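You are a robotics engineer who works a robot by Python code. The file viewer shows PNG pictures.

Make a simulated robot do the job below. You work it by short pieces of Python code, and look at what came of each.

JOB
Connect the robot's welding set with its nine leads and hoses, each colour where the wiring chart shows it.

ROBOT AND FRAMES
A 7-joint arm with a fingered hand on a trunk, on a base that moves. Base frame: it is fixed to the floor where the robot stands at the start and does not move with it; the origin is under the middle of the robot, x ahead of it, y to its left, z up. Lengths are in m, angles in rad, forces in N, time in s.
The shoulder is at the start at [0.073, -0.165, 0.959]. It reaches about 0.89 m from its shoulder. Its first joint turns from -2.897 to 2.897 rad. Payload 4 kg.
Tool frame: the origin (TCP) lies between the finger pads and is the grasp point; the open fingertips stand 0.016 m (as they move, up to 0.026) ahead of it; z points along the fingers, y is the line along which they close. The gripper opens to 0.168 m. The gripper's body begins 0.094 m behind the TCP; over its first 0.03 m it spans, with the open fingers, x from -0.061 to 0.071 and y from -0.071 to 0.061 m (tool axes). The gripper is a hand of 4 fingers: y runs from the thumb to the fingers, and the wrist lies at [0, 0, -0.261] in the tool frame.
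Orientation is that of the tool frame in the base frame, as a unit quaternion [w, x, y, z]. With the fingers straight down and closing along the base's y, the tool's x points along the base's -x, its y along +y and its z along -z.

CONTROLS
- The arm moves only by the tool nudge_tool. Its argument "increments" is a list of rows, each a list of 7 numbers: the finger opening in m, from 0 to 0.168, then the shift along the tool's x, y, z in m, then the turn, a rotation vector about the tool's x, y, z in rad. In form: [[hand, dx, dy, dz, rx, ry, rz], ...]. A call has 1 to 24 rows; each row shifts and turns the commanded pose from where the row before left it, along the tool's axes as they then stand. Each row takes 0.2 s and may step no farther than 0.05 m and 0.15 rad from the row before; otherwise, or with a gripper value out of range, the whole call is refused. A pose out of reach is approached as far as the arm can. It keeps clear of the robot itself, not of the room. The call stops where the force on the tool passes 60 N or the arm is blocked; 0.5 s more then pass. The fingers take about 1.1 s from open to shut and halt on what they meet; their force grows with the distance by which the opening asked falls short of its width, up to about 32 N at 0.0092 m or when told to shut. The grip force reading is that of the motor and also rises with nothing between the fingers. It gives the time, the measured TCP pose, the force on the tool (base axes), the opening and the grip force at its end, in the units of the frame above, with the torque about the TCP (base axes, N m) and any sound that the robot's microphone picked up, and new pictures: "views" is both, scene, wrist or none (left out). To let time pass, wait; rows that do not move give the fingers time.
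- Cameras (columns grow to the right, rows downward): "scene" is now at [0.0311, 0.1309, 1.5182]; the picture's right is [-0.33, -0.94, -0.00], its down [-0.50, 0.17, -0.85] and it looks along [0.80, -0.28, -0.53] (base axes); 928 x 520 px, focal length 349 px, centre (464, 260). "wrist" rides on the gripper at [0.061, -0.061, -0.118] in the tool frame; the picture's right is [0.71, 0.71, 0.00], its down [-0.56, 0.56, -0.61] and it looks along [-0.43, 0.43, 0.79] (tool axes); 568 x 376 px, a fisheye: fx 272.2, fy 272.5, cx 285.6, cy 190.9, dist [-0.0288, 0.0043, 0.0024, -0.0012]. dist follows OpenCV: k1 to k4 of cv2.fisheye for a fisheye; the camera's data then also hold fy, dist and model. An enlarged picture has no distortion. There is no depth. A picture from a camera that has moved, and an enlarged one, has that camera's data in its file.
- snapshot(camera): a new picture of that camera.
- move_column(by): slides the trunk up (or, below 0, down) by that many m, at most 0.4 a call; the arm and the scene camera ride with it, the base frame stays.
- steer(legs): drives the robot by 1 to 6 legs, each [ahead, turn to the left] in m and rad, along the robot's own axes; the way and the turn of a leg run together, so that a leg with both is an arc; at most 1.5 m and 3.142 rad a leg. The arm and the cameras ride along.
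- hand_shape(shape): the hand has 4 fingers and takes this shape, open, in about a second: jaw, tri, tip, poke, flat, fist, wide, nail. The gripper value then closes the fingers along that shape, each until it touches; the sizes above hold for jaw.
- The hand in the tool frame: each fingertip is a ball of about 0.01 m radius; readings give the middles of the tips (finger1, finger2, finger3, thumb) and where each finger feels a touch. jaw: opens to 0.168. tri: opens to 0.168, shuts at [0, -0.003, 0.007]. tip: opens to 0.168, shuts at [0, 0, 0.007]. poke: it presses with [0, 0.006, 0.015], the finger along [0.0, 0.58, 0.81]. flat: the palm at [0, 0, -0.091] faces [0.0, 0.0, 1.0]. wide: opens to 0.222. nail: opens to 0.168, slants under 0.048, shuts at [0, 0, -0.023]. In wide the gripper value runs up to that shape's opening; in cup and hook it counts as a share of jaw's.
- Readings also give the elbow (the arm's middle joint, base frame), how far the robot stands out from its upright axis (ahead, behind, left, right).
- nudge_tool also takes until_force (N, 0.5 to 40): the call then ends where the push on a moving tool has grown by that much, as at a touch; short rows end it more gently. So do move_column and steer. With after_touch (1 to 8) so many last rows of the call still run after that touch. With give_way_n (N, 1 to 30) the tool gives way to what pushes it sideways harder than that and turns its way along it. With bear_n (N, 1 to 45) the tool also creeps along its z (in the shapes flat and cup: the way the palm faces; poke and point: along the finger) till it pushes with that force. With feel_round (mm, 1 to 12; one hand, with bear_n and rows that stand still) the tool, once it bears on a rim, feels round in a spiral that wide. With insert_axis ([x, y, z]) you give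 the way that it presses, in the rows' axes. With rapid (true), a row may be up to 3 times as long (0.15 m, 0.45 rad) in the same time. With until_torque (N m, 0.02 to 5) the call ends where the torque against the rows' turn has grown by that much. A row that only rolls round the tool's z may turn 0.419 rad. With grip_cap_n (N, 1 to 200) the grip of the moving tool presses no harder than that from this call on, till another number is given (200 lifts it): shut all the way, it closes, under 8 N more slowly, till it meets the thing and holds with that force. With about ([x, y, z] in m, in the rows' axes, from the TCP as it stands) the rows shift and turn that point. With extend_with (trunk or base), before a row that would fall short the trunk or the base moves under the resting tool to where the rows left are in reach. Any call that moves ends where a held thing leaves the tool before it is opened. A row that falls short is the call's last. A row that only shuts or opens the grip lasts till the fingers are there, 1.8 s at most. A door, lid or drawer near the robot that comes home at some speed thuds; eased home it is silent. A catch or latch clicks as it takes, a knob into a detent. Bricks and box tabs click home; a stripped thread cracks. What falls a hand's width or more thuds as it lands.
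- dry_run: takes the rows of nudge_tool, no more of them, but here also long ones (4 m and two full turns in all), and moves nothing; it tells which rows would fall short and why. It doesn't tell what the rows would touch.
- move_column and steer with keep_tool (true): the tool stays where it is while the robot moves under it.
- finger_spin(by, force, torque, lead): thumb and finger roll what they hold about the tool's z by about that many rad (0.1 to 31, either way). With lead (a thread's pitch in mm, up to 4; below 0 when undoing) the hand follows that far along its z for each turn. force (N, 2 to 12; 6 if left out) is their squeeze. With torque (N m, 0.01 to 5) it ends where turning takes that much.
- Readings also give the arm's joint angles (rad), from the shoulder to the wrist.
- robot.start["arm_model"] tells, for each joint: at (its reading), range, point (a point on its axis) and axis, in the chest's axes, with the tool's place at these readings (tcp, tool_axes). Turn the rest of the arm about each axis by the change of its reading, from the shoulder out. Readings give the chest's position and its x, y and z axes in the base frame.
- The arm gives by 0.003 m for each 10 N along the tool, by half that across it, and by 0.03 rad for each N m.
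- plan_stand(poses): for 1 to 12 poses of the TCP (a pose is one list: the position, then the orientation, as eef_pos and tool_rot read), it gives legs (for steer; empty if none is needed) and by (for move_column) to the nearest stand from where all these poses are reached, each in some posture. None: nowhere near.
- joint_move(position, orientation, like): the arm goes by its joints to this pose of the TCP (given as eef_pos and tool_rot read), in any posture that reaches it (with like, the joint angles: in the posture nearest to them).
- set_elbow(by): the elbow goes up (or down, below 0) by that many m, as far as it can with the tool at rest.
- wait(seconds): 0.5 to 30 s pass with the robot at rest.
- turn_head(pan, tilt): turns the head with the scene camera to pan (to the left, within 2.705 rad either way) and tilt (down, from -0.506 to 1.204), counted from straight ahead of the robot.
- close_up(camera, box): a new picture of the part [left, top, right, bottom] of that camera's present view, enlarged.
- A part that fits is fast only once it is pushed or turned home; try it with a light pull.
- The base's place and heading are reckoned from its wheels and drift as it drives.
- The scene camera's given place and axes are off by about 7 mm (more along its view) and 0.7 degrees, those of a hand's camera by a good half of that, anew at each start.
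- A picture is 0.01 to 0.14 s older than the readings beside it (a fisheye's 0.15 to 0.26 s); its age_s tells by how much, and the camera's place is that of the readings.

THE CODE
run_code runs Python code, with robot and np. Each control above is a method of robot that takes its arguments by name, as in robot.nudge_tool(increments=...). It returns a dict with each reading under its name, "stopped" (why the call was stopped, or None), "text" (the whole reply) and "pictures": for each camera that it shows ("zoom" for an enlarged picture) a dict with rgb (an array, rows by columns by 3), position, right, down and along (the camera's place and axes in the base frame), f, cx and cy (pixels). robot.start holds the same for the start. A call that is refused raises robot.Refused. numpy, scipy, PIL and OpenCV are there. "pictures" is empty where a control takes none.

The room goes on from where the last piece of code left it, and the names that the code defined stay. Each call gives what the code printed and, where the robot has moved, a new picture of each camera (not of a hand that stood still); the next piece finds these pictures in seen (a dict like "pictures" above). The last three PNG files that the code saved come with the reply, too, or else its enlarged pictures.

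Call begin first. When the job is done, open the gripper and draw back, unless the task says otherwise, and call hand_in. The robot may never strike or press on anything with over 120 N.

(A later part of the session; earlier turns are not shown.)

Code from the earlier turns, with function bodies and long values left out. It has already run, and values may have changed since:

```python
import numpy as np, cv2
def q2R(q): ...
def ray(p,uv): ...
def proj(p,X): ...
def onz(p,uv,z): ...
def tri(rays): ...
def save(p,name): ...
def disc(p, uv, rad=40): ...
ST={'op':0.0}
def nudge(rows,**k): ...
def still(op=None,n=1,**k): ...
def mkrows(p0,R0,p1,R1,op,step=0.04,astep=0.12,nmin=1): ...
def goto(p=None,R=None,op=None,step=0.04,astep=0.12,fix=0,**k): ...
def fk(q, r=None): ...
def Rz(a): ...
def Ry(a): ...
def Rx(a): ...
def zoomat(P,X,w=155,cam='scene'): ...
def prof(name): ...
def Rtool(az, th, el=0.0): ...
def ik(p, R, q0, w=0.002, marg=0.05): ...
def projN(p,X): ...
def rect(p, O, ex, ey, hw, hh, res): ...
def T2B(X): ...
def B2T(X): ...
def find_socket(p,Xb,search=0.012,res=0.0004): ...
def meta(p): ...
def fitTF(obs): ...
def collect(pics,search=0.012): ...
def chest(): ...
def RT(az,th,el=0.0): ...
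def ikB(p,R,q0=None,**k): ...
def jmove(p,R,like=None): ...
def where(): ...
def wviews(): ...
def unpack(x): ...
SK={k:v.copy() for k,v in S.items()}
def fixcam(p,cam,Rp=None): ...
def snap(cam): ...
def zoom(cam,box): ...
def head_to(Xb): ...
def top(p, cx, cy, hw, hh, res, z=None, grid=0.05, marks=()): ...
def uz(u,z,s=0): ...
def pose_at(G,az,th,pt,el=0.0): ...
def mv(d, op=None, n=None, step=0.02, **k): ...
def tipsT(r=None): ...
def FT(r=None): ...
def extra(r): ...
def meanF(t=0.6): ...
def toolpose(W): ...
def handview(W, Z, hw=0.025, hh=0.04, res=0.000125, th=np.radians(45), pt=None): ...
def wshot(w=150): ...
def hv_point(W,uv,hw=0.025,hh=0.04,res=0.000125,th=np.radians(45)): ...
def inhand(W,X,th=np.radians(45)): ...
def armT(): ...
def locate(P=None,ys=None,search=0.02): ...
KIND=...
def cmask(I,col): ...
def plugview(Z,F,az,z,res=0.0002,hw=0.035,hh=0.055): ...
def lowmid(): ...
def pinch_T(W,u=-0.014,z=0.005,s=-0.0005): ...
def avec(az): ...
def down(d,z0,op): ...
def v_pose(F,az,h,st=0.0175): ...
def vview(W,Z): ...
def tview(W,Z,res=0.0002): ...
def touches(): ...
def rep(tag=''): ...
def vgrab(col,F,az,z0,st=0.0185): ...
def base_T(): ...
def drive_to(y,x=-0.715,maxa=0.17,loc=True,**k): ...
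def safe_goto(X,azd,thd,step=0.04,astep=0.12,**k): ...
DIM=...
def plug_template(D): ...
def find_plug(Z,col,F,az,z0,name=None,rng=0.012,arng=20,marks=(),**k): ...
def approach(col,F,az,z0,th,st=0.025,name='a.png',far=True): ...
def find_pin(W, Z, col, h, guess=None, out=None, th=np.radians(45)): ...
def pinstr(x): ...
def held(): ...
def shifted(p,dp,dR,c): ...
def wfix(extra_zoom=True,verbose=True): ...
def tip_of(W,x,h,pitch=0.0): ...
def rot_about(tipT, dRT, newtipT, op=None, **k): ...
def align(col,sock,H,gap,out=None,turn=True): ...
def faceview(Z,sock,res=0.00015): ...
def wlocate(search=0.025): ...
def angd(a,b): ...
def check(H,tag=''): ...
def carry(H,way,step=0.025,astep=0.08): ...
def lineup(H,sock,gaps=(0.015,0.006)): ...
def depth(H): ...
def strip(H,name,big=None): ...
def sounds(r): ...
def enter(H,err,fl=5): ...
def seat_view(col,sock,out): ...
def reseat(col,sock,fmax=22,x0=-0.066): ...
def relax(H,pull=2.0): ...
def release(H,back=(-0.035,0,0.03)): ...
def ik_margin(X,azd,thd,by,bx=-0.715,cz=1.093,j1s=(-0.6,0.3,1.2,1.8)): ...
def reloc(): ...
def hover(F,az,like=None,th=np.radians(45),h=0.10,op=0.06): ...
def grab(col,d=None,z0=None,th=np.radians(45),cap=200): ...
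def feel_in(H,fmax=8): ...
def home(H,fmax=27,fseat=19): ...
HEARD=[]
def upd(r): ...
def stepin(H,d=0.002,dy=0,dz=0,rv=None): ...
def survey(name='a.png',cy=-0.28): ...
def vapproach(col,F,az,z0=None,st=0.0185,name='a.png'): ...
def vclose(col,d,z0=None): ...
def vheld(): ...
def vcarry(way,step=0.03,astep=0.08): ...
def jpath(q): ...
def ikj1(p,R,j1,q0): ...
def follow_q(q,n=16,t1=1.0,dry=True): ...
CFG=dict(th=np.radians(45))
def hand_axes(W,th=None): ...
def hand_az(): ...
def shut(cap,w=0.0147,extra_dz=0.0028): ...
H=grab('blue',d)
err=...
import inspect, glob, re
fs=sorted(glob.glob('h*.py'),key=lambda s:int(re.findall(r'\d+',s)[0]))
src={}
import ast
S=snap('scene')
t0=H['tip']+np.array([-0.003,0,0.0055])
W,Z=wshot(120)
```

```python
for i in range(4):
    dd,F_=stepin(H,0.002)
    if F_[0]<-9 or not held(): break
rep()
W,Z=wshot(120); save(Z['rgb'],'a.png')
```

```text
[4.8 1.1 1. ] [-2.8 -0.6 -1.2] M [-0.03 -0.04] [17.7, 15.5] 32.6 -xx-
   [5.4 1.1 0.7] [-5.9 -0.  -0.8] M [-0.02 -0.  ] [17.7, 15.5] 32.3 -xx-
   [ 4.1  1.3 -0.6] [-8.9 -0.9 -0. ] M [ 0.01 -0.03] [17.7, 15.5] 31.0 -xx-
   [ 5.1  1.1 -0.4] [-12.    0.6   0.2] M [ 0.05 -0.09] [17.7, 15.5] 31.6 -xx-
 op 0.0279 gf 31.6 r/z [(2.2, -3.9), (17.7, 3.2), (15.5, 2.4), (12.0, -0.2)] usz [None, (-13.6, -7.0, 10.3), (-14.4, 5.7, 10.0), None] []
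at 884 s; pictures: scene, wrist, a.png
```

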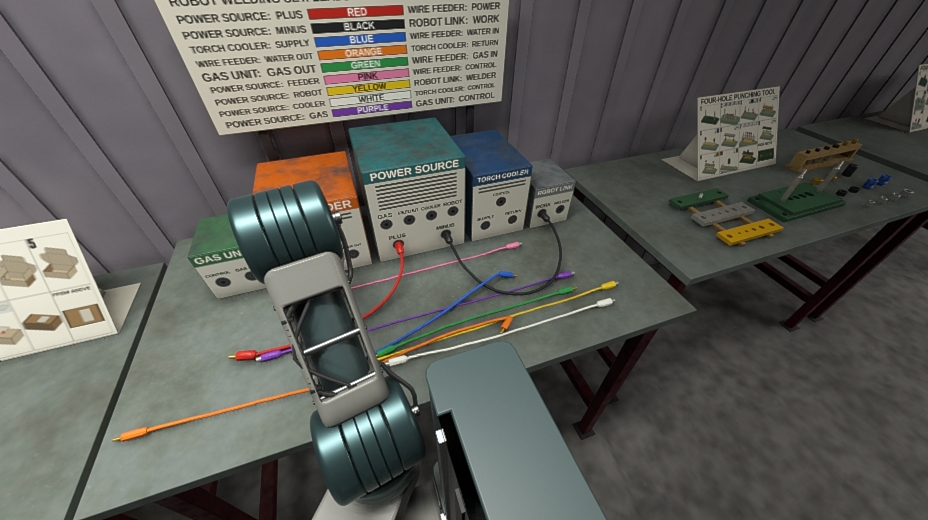

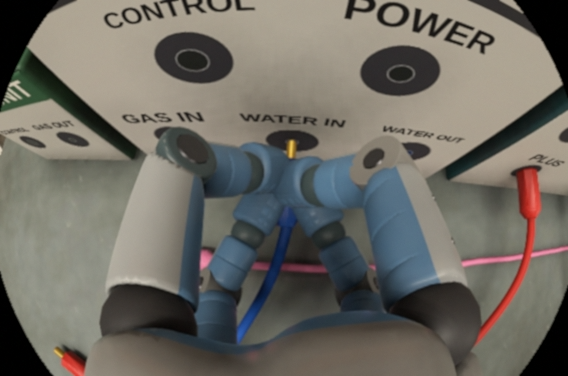

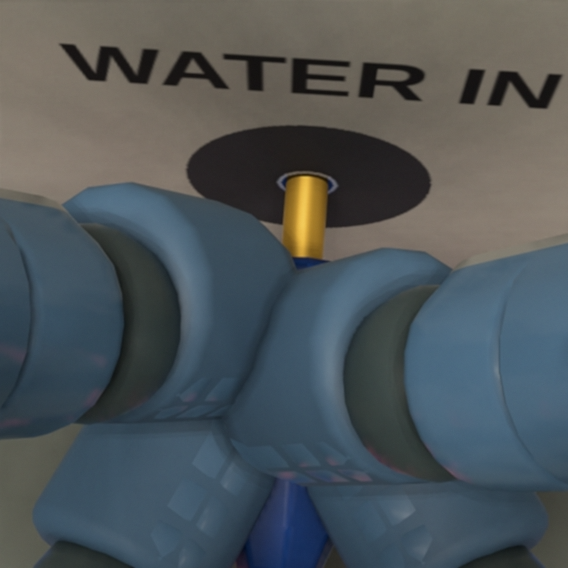

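```python
r=ST['r']
for t in r['touch'][1:3]: print(((B2T(ST['p']+ST['R']@np.array(t))-SK['WF_WATERIN'])*1000).round(1))
stepin(H,-0.004)
for i in range(4):
    dd,F_=stepin(H,0.0,0,0.002)
    if not held() or abs(F_[2])>4: break
r=ST['r']
for t in r['touch'][1:3]: print(((B2T(ST['p']+ST['R']@np.array(t))-SK['WF_WATERIN'])*1000).round(1))
rep()
W,Z=wshot(120); save(Z['rgb'],'a.png')
```

```text
[-33.4  -6.2  -2.1]
[-34.9   6.5  -2.4]
   [4.9 1.2 0.1] [-5.  -0.4 -0.4] M [-0.    0.01] [17.7, 15.5] 32.3 -xx-
   [4.8 0.3 0.2] [-4.2 -0.3 -1.7] M [ 0.05 -0.02] [17.7, 15.5] 32.3 -xx-
   [5.6 0.6 1.9] [-4.1  1.1 -3.5] M [-0.01 -0.03] [17.7, 15.5] 32.1 -xx-
   [5.9 1.2 4.1] [-3.6  0.4 -4.7] M [ 0.   -0.01] [17.7, 15.5] 31.8 -xx-
[-33.6  -6.2   2.9]
[-33.9   6.7   2. ]
 op 0.0278 gf 31.8 r/z [(2.2, -3.9), (17.7, 3.2), (15.5, 2.4), (12.0, -0.2)] usz [None, (-13.9, -6.9, 9.2), (-14.3, 5.9, 10.2), None] []
at 892 s; pictures: scene, wrist, a.png
```

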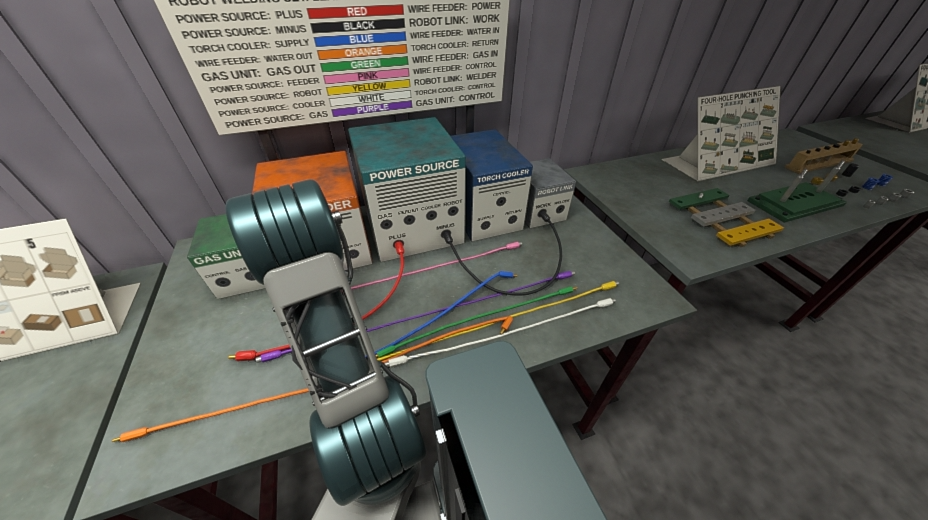

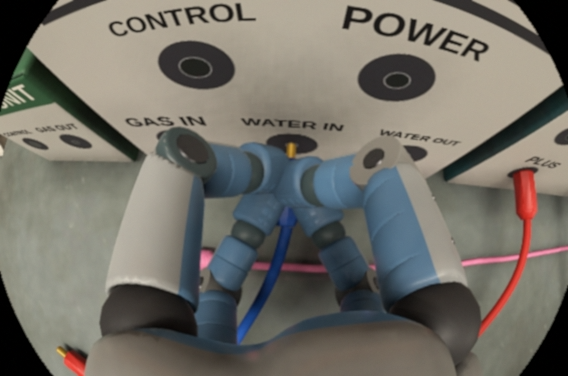

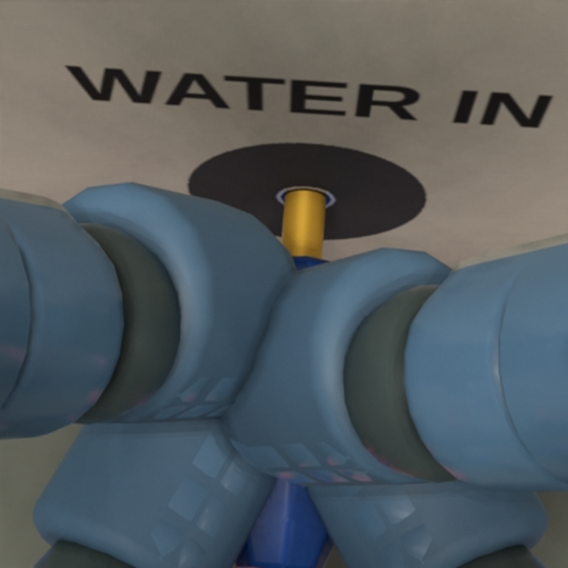

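```python
for i in range(5):
    dd,F_=stepin(H,0.003,0,-0.0005 if F_[2]<-3 else 0)
    if not held() or abs(F_[2])>7 or F_[0]<-13: break
r=ST['r']
for t in r['touch'][1:3]: print(((B2T(ST['p']+ST['R']@np.array(t))-SK['WF_WATERIN'])*1000).round(1))
rep()
W,Z=wshot(120); save(Z['rgb'],'a.png')
```

```text
[10.3  1.1  4. ] [-4.2  0.  -3.1] M [ 0.05 -0.05] [17.7, 15.5] 32.2 -xx-
   [10.6  0.7  3. ] [-8.1  0.  -1.3] M [ 0.02 -0.01] [17.7, 15.5] 32.3 -xx-
   [10.7  1.4  5.4] [-13.7   0.6  -0.6] M [ 0.05 -0.04] [17.7, 15.5] 31.6 -xx-
[-29.   -6.6   4.9]
[-29.5   5.7   3.1]
 op 0.0278 gf 31.6 r/z [(2.2, -3.9), (17.7, 3.2), (15.5, 2.4), (12.0, -0.2)] usz [None, (-13.4, -7.6, 8.7), (-14.6, 4.7, 10.0), None] []
at 898 s; pictures: scene, wrist, a.png
```

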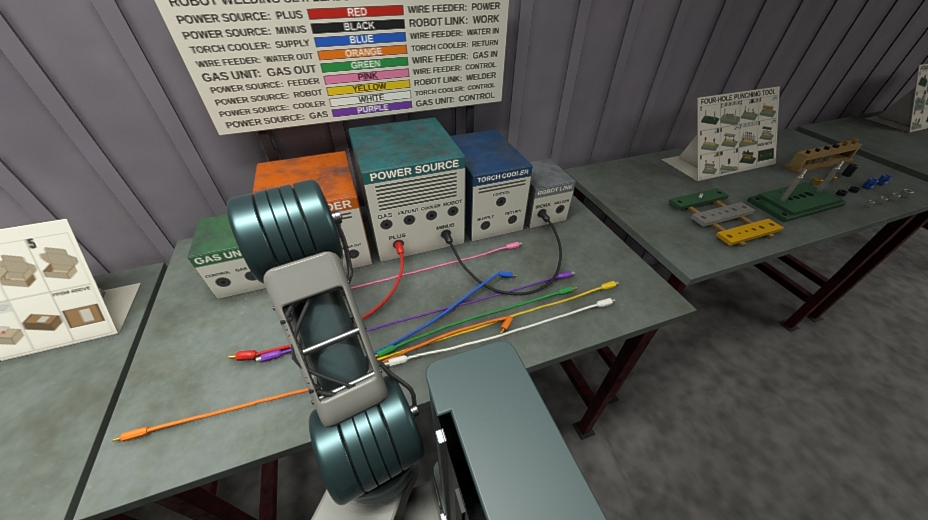

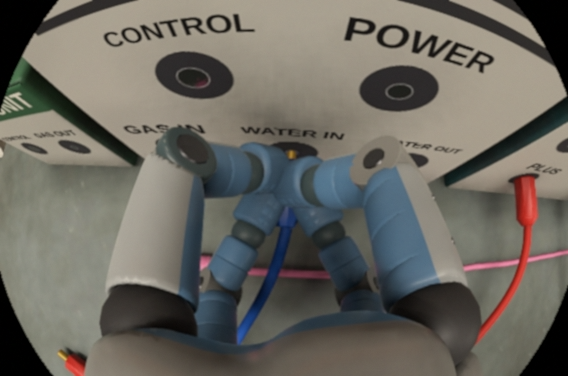

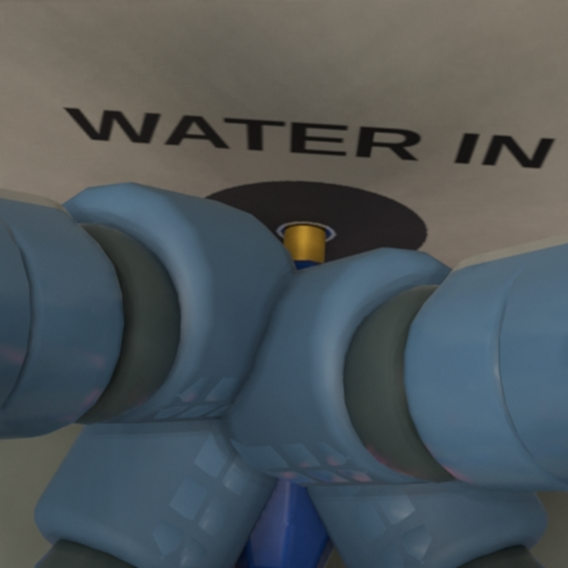

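```python
for i in range(4):
    dd,F_=stepin(H,-0.002,0,-0.0007)
    if F_[0]>-5: break
o=release(H); CFG['th']=th=np.radians(45)
W,Z=wshot(150)
save(o,'a.png'); save(Z['rgb'],'b.png')
```

```text
[10.8  1.5  5.5] [-9.2  0.6 -0.7] M [ 0.01 -0.04] [17.7, 15.5] 31.9 -xx-
   [10.7  1.5  5.5] [-5.   0.2 -1. ] M [ 0.08 -0.02] [17.7, 15.5] 31.8 -xx-
release [-4.4 -0.1  1.8] [0.8 0.3 1.2] [-0.1  0.4 -0.5] []
at 908 s; pictures: scene, wrist, a.png, b.png
```

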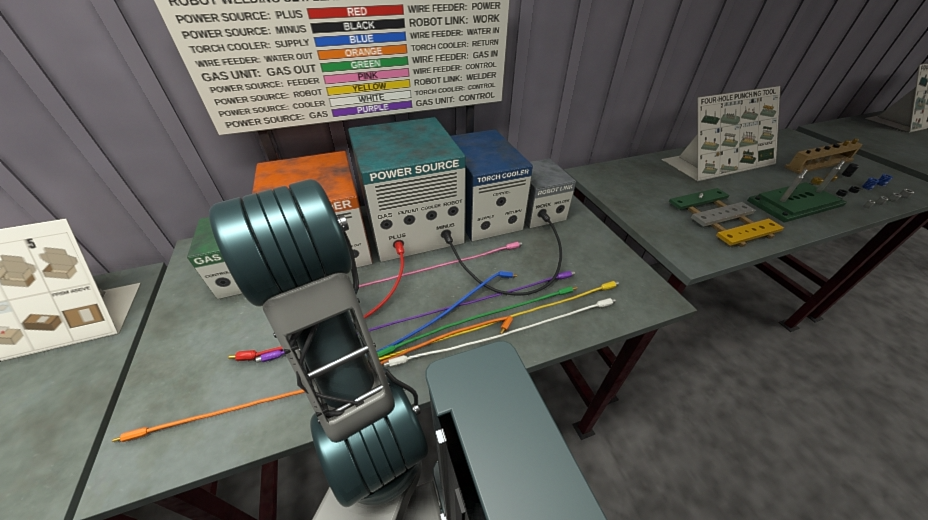

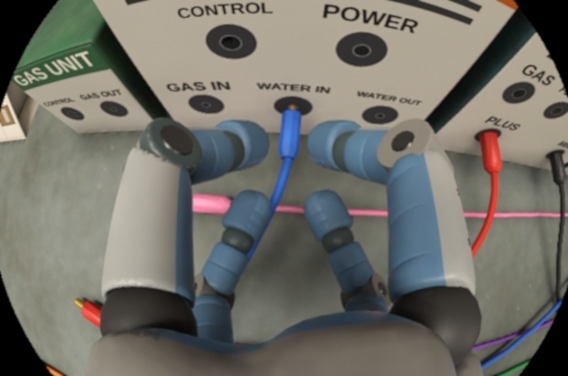

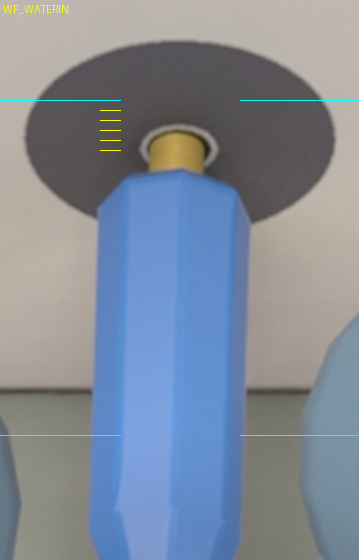

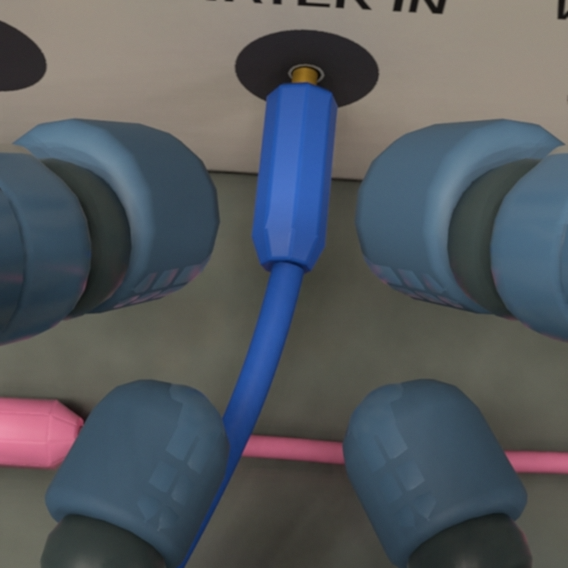

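```python
reseat('blue','WF_WATERIN',fmax=21,x0=-0.066)
o=[]; seat_view('blue','WF_WATERIN',o); save(o[0],'a.png')
```

```text
d [-0.      0.0001 -0.0222]
closed op 0.0151 gf 0.0 r/z [(16.9, 7.0), (19.2, 7.3), (19.2, 8.3), (16.7, 6.9)] usz [] []
touch [-50.3  -1.7  -1. ] []
 op 0.0156 gf 0.0 r/z [(16.9, 7.0), (18.4, 7.4), (17.6, 6.1), (16.7, 6.9)] usz [None, (-7.2, -7.1, 8.6), None, None] ["stopped in row 12: the force on the tool changed by as much as was asked; the commanded pose now lies on the row's line, as far along as the tool got"]
   [-49.8  -3.5  -1.5] [-2.7 -0.1 -0.4] [] 0.0 [16.9, 18.0, 16.7, 16.7]
   [-46.3  -1.4  -1.7] [-3.5 -0.2 -0.4] [] 0.0 [16.9, 17.4, 18.4, 16.7]
   [-44.1  -2.4  -1. ] [-5.4 -0.2 -1.1] [] 0.0 [16.9, 17.4, 18.4, 16.7]
   [-40.   -2.8  -2.4] [-5.   0.2 -1.9] [] 0.2 [16.9, 17.4, 18.7, 16.7]
   [-37.9  -3.3  -1.7] [-6.  -0.1 -3.2] [] 0.0 [16.9, 17.4, 18.2, 16.7]
   [-35.4  -2.8  -2.9] [-6.8  0.4 -3.3] [] 0.1 [18.4, 18.0, 18.2, 18.5]
[-2.2  0.1 -4.5]
[-0.9  0.   0.2] []
at 928 s; pictures: scene, wrist, a.png
```

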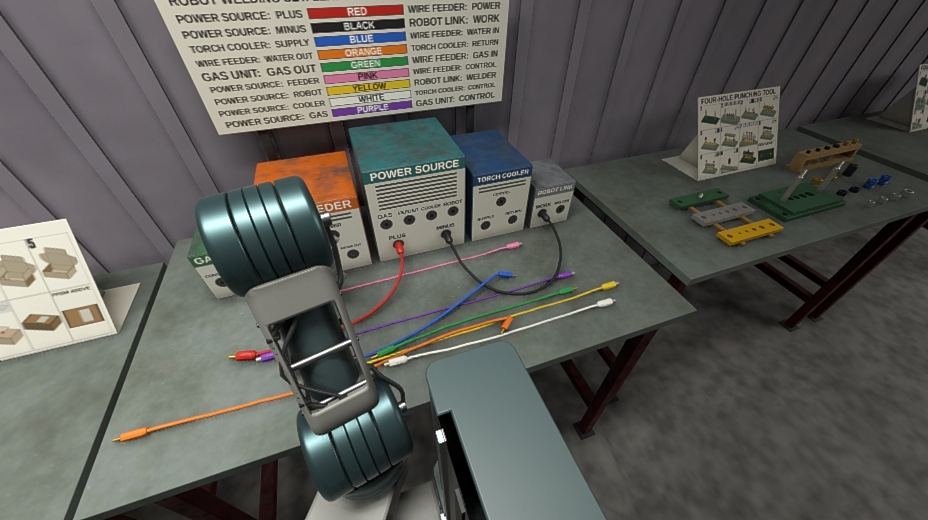

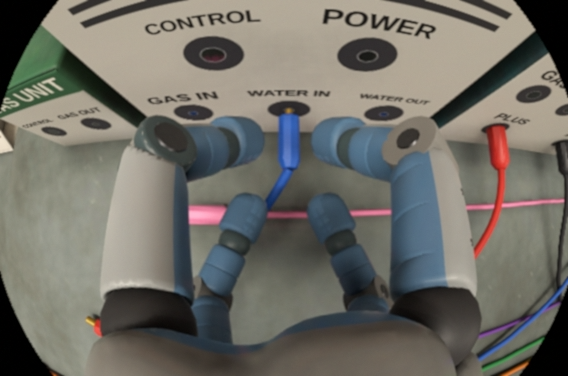

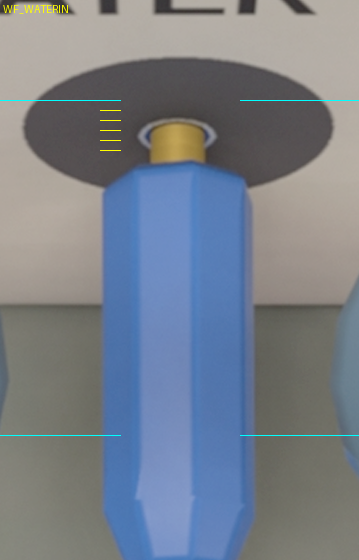

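```python
s='''
def regrip(col,sock,out,st=0.026,dz=0.0):
    D=DIM[KIND[col]]; S=SK[sock]; th=np.radians(45); pt=uz(-(D['w']/2+0.0072),0.006); op=D['w']*1.42+0.011
    X=S+[-out-st,0,dz]
    p,R=pose_at(X+[-0.004,0,0.02],0.0,th,pt); goto(p,R,op=op+0.005); still(n=1)
    W,_,ks=wfix(verbose=False); p_,R_=toolpose(W); d=X-B2T(p_+R_@pt); print('d',d)
    mv(d,op=op,step=0.008); still(op,1); print(FT().round(1))
    oc=2*((D['w']/2+0.0072)*1.414-0.0088)
    nudge([[oc,0,0,0,0,0,0]],grip_cap_n=200); still(0.0,3); rep('closed'); print(meanF(0.5).round(1))
    for t in ST['r']['touch'][1:3]:
        if t: print(((B2T(ST['p']+ST['R']@np.array(t))-S)*1000).round(1))
    return dict(pS=ST['p'].copy(),tip=S+[D['pin']-out,0,0],sock=sock,col=col)
'''
open('h32.py','w').write(s); exec(s)
H=regrip('blue','WF_WATERIN',0.006)
W,Z=wshot(120); save(Z['rgb'],'a.png')
```

```text
d [ 0.0032 -0.001  -0.0196]
[-3.5  0.1 -1.2]
closed op 0.0 gf 32.3 r/z [(6.4, 7.5), (10.4, 5.9), (5.8, 4.8), (10.2, 6.6)] usz [] []
[-0.8 -1.2  2.5]
Traceback (most recent call last):
  File "code105", line 15, in <module>
    H=regrip('blue','WF_WATERIN',0.006)
KeyError: 'touch'
at 934 s; pictures: scene, wrist, 1064_zoom.png, 1065_zoom.png
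```

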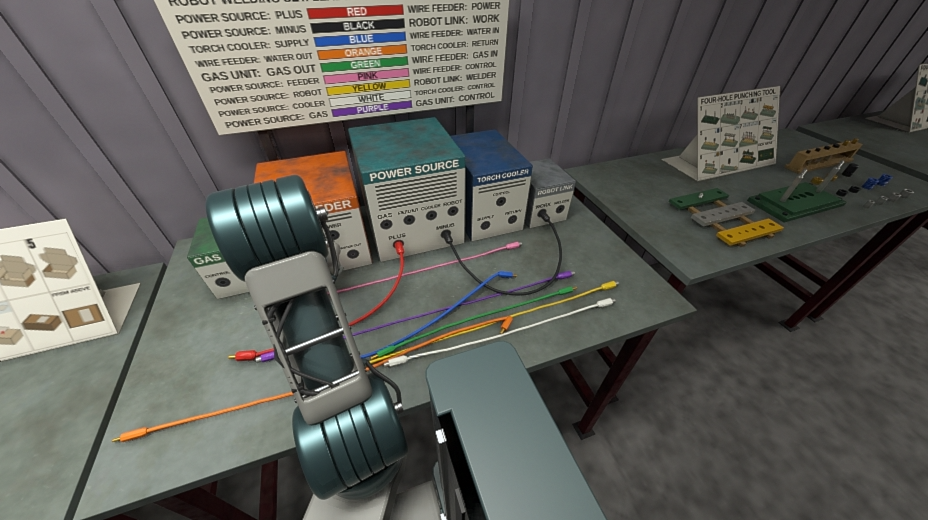

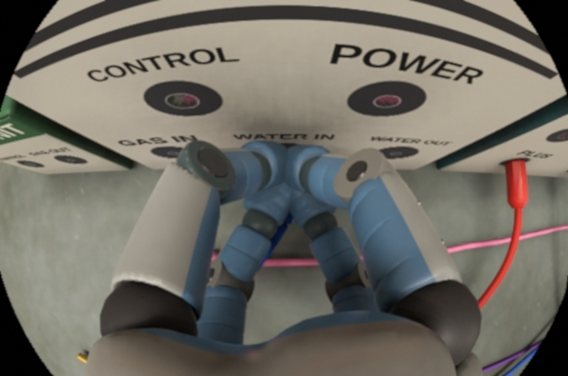

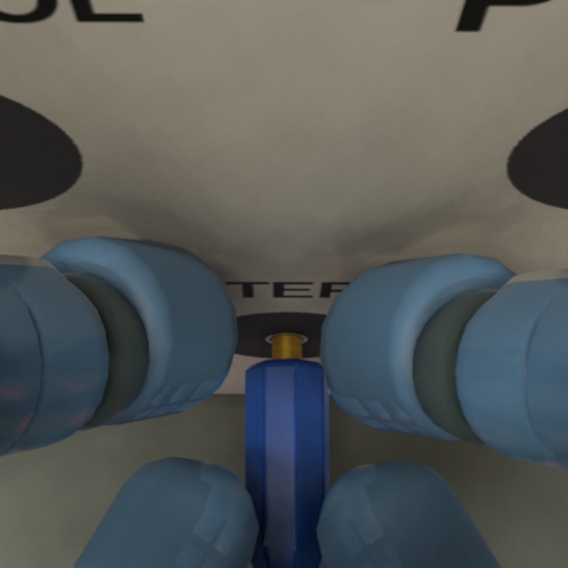

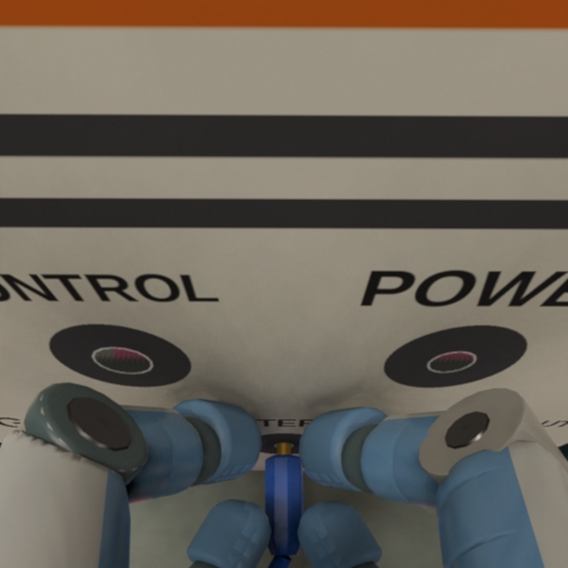

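```python
S=SK['WF_WATERIN']; print(((B2T(ST['p'])-S)*1000).round(1)); print(((tipsT()-S)*1000).round(1))
W,_,ks=wfix(); p_,R_=toolpose(W); print(((B2T(p_)-S)*1000).round(1))
mv([0,0,0.004],n=1); mv([-0.012,0,0.004],n=2); mv([-0.012,0,0.008],op=0.034,n=3); still(n=1); print(FT().round(1))
o=[]; seat_view('blue','WF_WATERIN',o); save(o[0],'a.png')
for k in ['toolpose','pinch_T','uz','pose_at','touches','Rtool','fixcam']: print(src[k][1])
```

```text
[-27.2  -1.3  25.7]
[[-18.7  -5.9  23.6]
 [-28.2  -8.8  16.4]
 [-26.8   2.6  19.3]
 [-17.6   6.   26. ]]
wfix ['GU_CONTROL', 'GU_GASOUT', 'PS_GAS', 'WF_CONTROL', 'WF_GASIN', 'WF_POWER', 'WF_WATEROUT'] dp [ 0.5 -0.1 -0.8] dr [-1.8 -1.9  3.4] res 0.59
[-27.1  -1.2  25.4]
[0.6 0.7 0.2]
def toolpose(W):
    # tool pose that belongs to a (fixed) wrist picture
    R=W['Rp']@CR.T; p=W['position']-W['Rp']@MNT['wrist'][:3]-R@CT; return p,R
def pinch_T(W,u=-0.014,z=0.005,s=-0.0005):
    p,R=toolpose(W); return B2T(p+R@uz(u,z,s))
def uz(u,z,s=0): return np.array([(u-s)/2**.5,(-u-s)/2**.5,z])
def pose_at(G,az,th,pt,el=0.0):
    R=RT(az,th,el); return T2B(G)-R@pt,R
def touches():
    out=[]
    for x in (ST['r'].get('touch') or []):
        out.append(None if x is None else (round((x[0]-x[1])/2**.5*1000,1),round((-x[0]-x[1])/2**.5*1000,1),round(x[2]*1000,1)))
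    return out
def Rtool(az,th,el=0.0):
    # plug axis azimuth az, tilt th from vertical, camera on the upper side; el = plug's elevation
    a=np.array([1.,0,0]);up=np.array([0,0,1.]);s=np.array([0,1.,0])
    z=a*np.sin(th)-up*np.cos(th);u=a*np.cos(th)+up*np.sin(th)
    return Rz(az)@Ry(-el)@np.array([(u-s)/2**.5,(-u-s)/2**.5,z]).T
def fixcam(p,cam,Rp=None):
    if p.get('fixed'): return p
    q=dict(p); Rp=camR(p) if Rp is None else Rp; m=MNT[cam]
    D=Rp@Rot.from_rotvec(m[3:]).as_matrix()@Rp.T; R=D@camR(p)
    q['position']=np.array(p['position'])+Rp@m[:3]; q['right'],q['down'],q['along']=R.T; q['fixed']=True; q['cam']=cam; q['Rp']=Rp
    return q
at 936 s; pictures: scene, wrist, a.png
```

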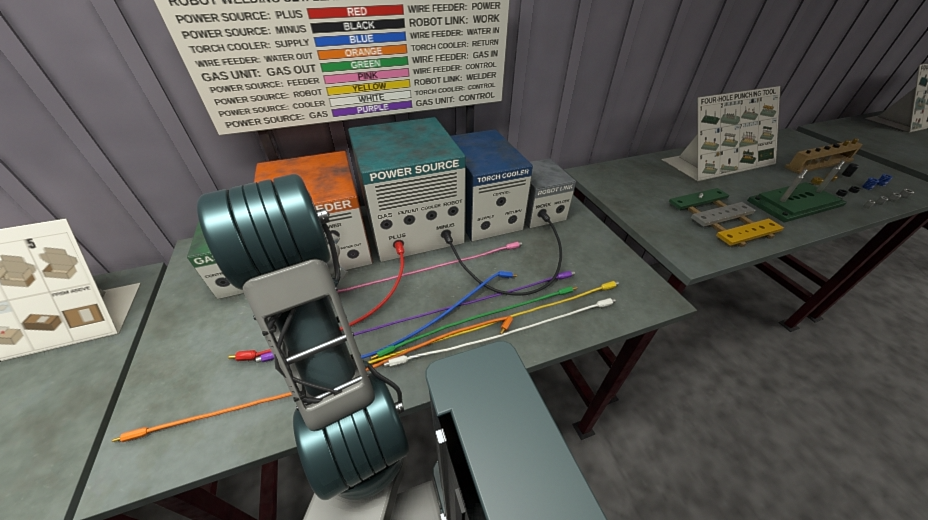

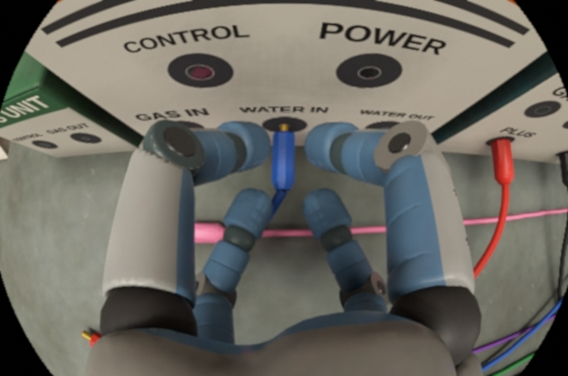

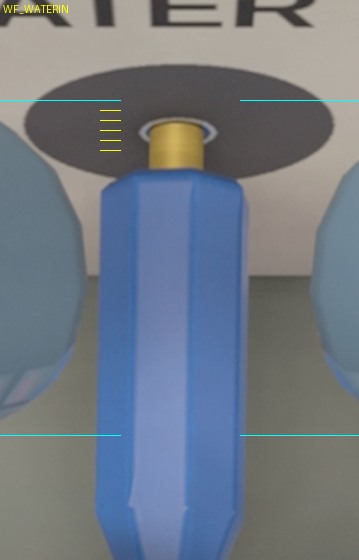

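```python
s='''
def upd(r):
    if 'eef_pos' in r:
        ST['r']=r; ST['p']=np.array(r['eef_pos']); ST['R']=q2R(r['tool_rot'])
        if r.get('stopped') and 'as much as was asked' not in str(r['stopped']): print('   !! STOPPED',r['stopped'])
        for l in r['text'].split('\\n'):
            if l.startswith('heard'): HEARD.append((r['t'],l)); print('   [',r['t'],l,']')
            elif ('short' in l or 'blocked' in l or 'passed' in l or 'left the' in l) and 'as much as' not in l: print('   !',l[:200])
    return r
def regrip(col,sock,out,st=0.028,dz=0.0,thd=58):
    D=DIM[KIND[col]]; S=SK[sock]; th=np.radians(thd); pt=uz(-(D['w']/2+0.0065),0.004,-0.0005); op=D['w']*1.42+0.011
    X=S+[-out-st,0,dz]
    p,R=pose_at(X+[-0.008,0,0.024],0.0,th,pt); goto(p,R,op=op+0.003); still(n=1)
    W,_,ks=wfix(verbose=False); p_,R_=toolpose(W); d=X-B2T(p_+R_@pt); print('d',d,ST['r']['opening'])
    r=mv([0,d[1],0],n=1); r=mv([d[0]-0.003,0,d[2]],n=8,until_force=4); r2=mv([0.003,0,0],op=op,n=1); still(op,1)
    print('at',((B2T(ST['p']+ST['R']@pt)-X)*1000).round(1),FT().round(1),ST['r']['opening'],'STOP' if 'stopped in row' in r['text'] else '')
    return dict(pS=ST['p'].copy(),tip=S+[D['pin']-out,0,0],sock=sock,col=col)
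def squeeze(H):
    D=DIM[KIND[H['col']]]; oc=2*((D['w']/2+0.0072)*1.414-0.0088)
    nudge([[oc-0.003,0,0,0,0,0,0]],grip_cap_n=200); still(0.0,3); rep('closed'); print(meanF(0.5).round(1)); contacts(H)
def contacts(H):
    for t in (ST['r'].get('touch') or []):
        if t: print('   contact',((B2T(ST['p']+ST['R']@np.array(t))-SK[H['sock']])*1000).round(1))
'''
open('h32.py','w').write(s); exec(s)
H=regrip('blue','WF_WATERIN',0.007)
W,Z=wshot(120); save(Z['rgb'],'a.png')
```

```text
d [ 0.0081  0.0006 -0.0234] 0.0327
at [-0.5 -0.3 -0.3] [ 0.1 -0.7 -0.6] 0.0306
at 941 s; pictures: scene, wrist, a.png
```

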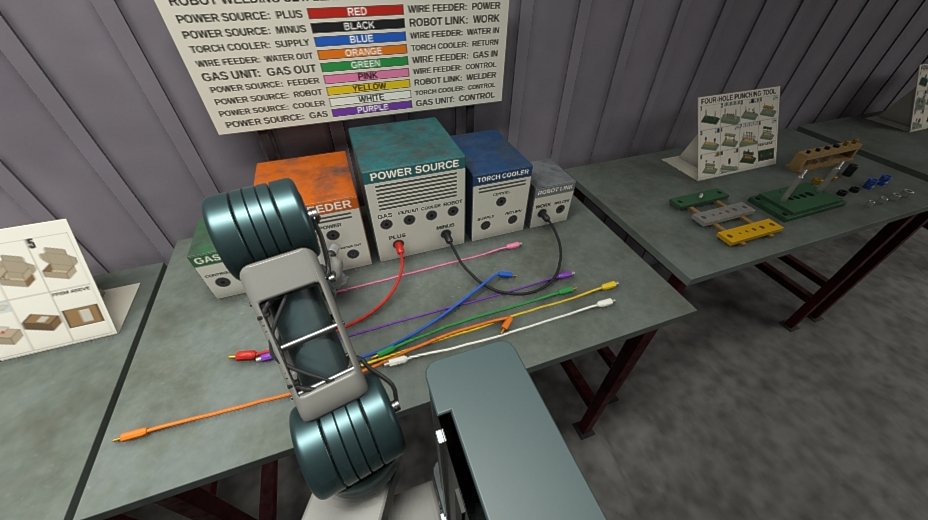

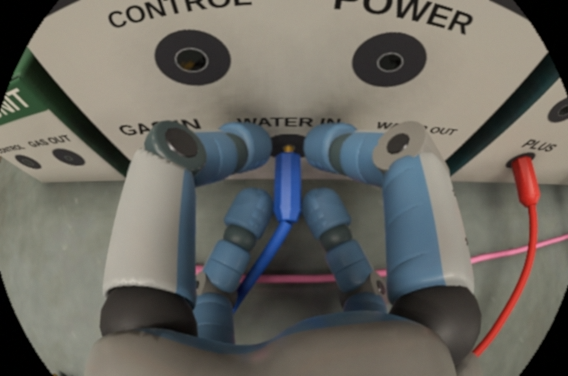

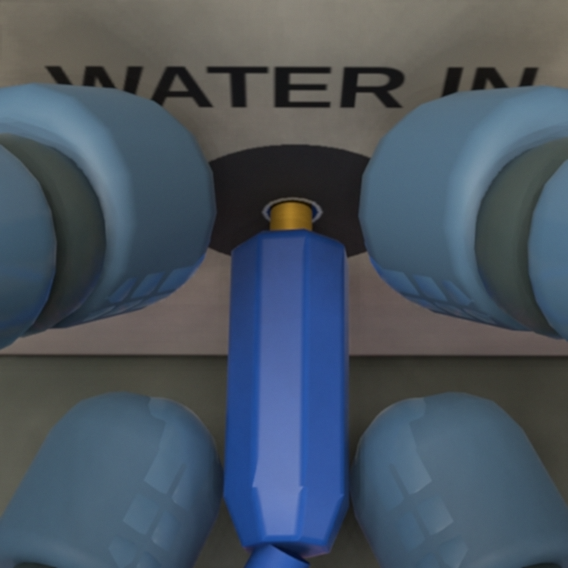

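```python
mv([0.002,0,0],n=1); H['pS']=ST['p'].copy(); squeeze(H)
if held():
    home(H,fmax=24); contacts(H); rep()
W,Z=wshot(120); save(Z['rgb'],'a.png')
```

```text
closed op 0.0099 gf 31.8 r/z [(8.4, 6.1), (17.2, 5.7), (17.7, 6.0), (7.8, 5.5)] usz [None, (-10.3, -7.8, 5.2), (-11.1, 7.3, 4.9), None] []
[ 1.4 -0.9  0. ]
   contact [-30.1  -7.9   1.3]
   contact [-30.    6.8   0.8]
   [ 9.6 -1.5  0. ] [-4.6 -0.7  1. ] M [-0.1 -0. ] [17.2, 17.7] 32.4 -xx-
   [ 9.8 -1.5  0.1] [-9.6 -0.8  2. ] M [-0.07  0.01] [17.2, 17.7] 32.9 -xx-
   [10.1 -0.8  1.5] [-14.2  -0.3   1.4] M [-0.19 -0.06] [17.2, 17.7] 32.5 -xx-
   [10.9 -1.1  1.3] [-19.1  -0.7   1.5] M [-0.21 -0.01] [17.2, 17.7] 31.7 -xx-
   [12.3 -0.3  1.4] [-23.9   0.    0.3] M [-0.26  0.01] [17.2, 17.7] 31.7 -xx-
   [ 951.5 heard: snap ]
   [16.2 -1.1  0.2] [-21.3  -0.1  -1. ] M [-0.32  0.03] [17.2, 17.7] 32.1 -xx-
   contact [-24.1  -7.8   2.5]
   contact [-24.1   7.    0.8]
 op 0.0104 gf 32.1 r/z [(8.4, 6.1), (17.2, 5.7), (17.7, 6.0), (7.8, 4.0)] usz [None, (-10.7, -7.8, 4.0), (-12.2, 6.9, 5.0), None] ['heard: snap']
at 952 s; pictures: scene, wrist, a.png
```

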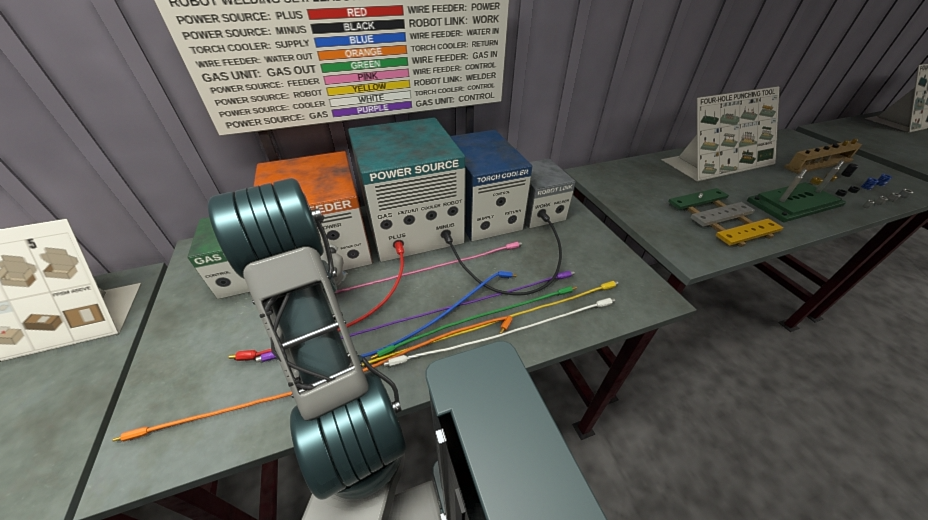

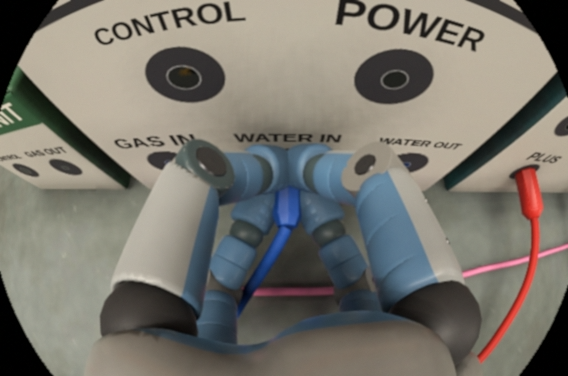

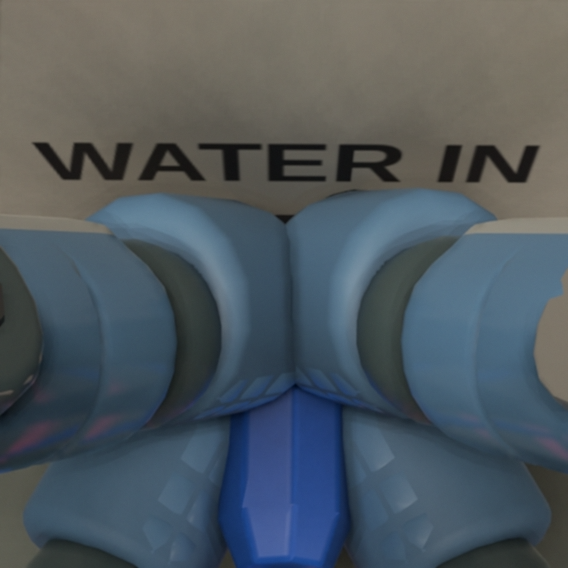

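```python
ok=relax(H); o=release(H); print(ok); save(o,'a.png')
```

```text
pull [14.7  0.6  0. ] [ 2.7 -0.7  0. ]
release [-0.5 -1.1  0.5] [ 1.3 -1.3 -0.6] [ 0.1  0.7 -0.5] []
True
at 963 s; pictures: scene, wrist, a.png
```

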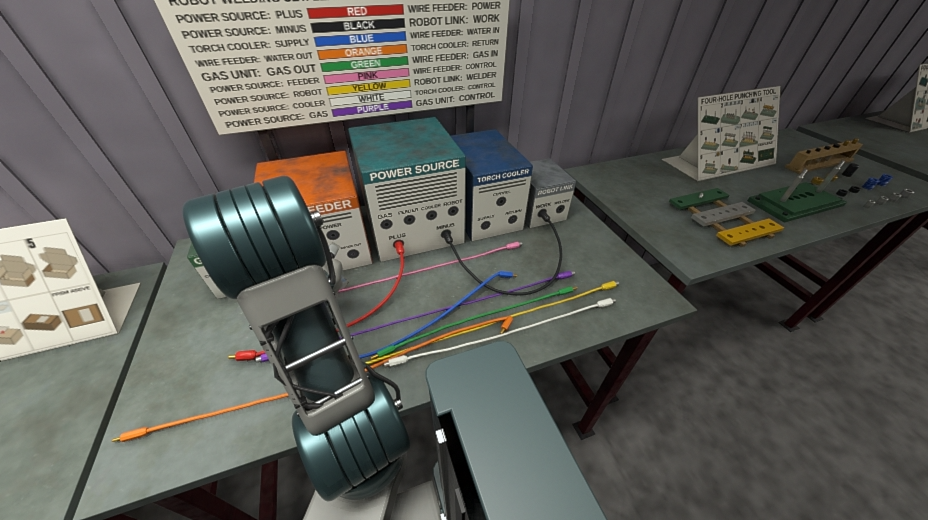

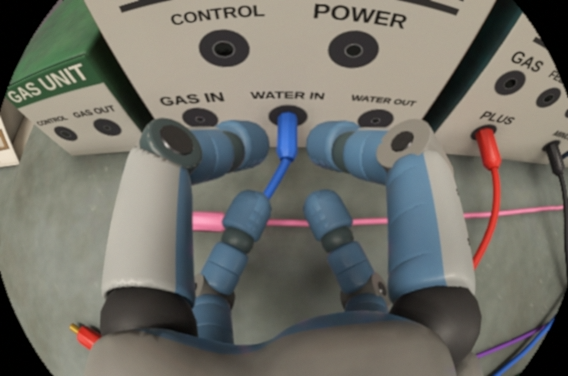

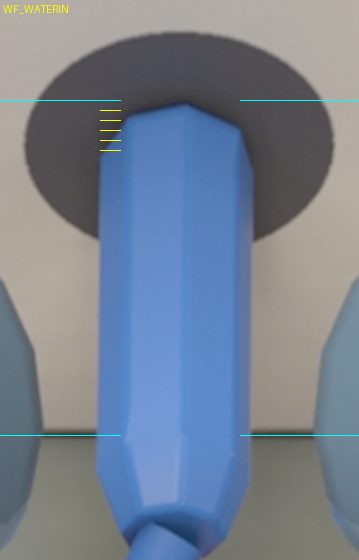

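```python
r=safe_goto([-0.16,0.0,1.06],0,45,op=0.05); where(); armT()
P=survey('a.png'); save(P['rgb'],'b.png')
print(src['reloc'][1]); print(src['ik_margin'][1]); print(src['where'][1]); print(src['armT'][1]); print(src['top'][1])
```

```text
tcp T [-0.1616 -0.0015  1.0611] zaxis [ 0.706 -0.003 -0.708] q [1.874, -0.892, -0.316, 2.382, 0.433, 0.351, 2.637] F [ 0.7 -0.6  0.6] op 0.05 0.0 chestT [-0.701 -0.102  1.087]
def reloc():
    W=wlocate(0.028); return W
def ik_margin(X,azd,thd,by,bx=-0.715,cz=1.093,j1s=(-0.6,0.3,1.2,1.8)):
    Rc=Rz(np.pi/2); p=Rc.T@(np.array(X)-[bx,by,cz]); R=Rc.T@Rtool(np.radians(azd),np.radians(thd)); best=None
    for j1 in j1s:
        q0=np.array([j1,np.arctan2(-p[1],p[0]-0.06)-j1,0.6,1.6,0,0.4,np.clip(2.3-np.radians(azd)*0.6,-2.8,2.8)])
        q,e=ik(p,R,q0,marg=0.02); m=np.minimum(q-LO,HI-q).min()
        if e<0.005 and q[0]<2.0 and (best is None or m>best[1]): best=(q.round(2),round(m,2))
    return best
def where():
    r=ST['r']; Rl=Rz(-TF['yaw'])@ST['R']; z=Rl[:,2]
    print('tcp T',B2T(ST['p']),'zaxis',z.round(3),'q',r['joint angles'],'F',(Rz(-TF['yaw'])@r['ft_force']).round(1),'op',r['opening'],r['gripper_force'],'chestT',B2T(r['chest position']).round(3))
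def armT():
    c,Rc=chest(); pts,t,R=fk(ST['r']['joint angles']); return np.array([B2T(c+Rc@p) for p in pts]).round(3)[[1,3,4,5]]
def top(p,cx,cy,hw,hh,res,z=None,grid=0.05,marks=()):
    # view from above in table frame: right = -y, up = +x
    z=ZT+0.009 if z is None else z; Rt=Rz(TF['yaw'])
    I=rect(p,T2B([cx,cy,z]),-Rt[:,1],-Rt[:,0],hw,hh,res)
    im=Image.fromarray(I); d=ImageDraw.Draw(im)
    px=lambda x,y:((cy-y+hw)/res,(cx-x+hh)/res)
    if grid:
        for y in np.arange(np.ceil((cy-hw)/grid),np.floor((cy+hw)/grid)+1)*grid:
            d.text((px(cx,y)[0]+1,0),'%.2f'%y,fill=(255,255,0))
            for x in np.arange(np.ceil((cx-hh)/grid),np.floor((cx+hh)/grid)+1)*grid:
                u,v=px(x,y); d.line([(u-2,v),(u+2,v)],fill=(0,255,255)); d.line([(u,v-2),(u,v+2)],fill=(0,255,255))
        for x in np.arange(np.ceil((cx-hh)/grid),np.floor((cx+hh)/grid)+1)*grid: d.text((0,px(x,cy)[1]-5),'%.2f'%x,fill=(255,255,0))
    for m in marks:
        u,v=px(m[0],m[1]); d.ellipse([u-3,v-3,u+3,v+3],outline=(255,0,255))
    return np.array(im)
at 965 s; pictures: scene, wrist, a.png, b.png
```

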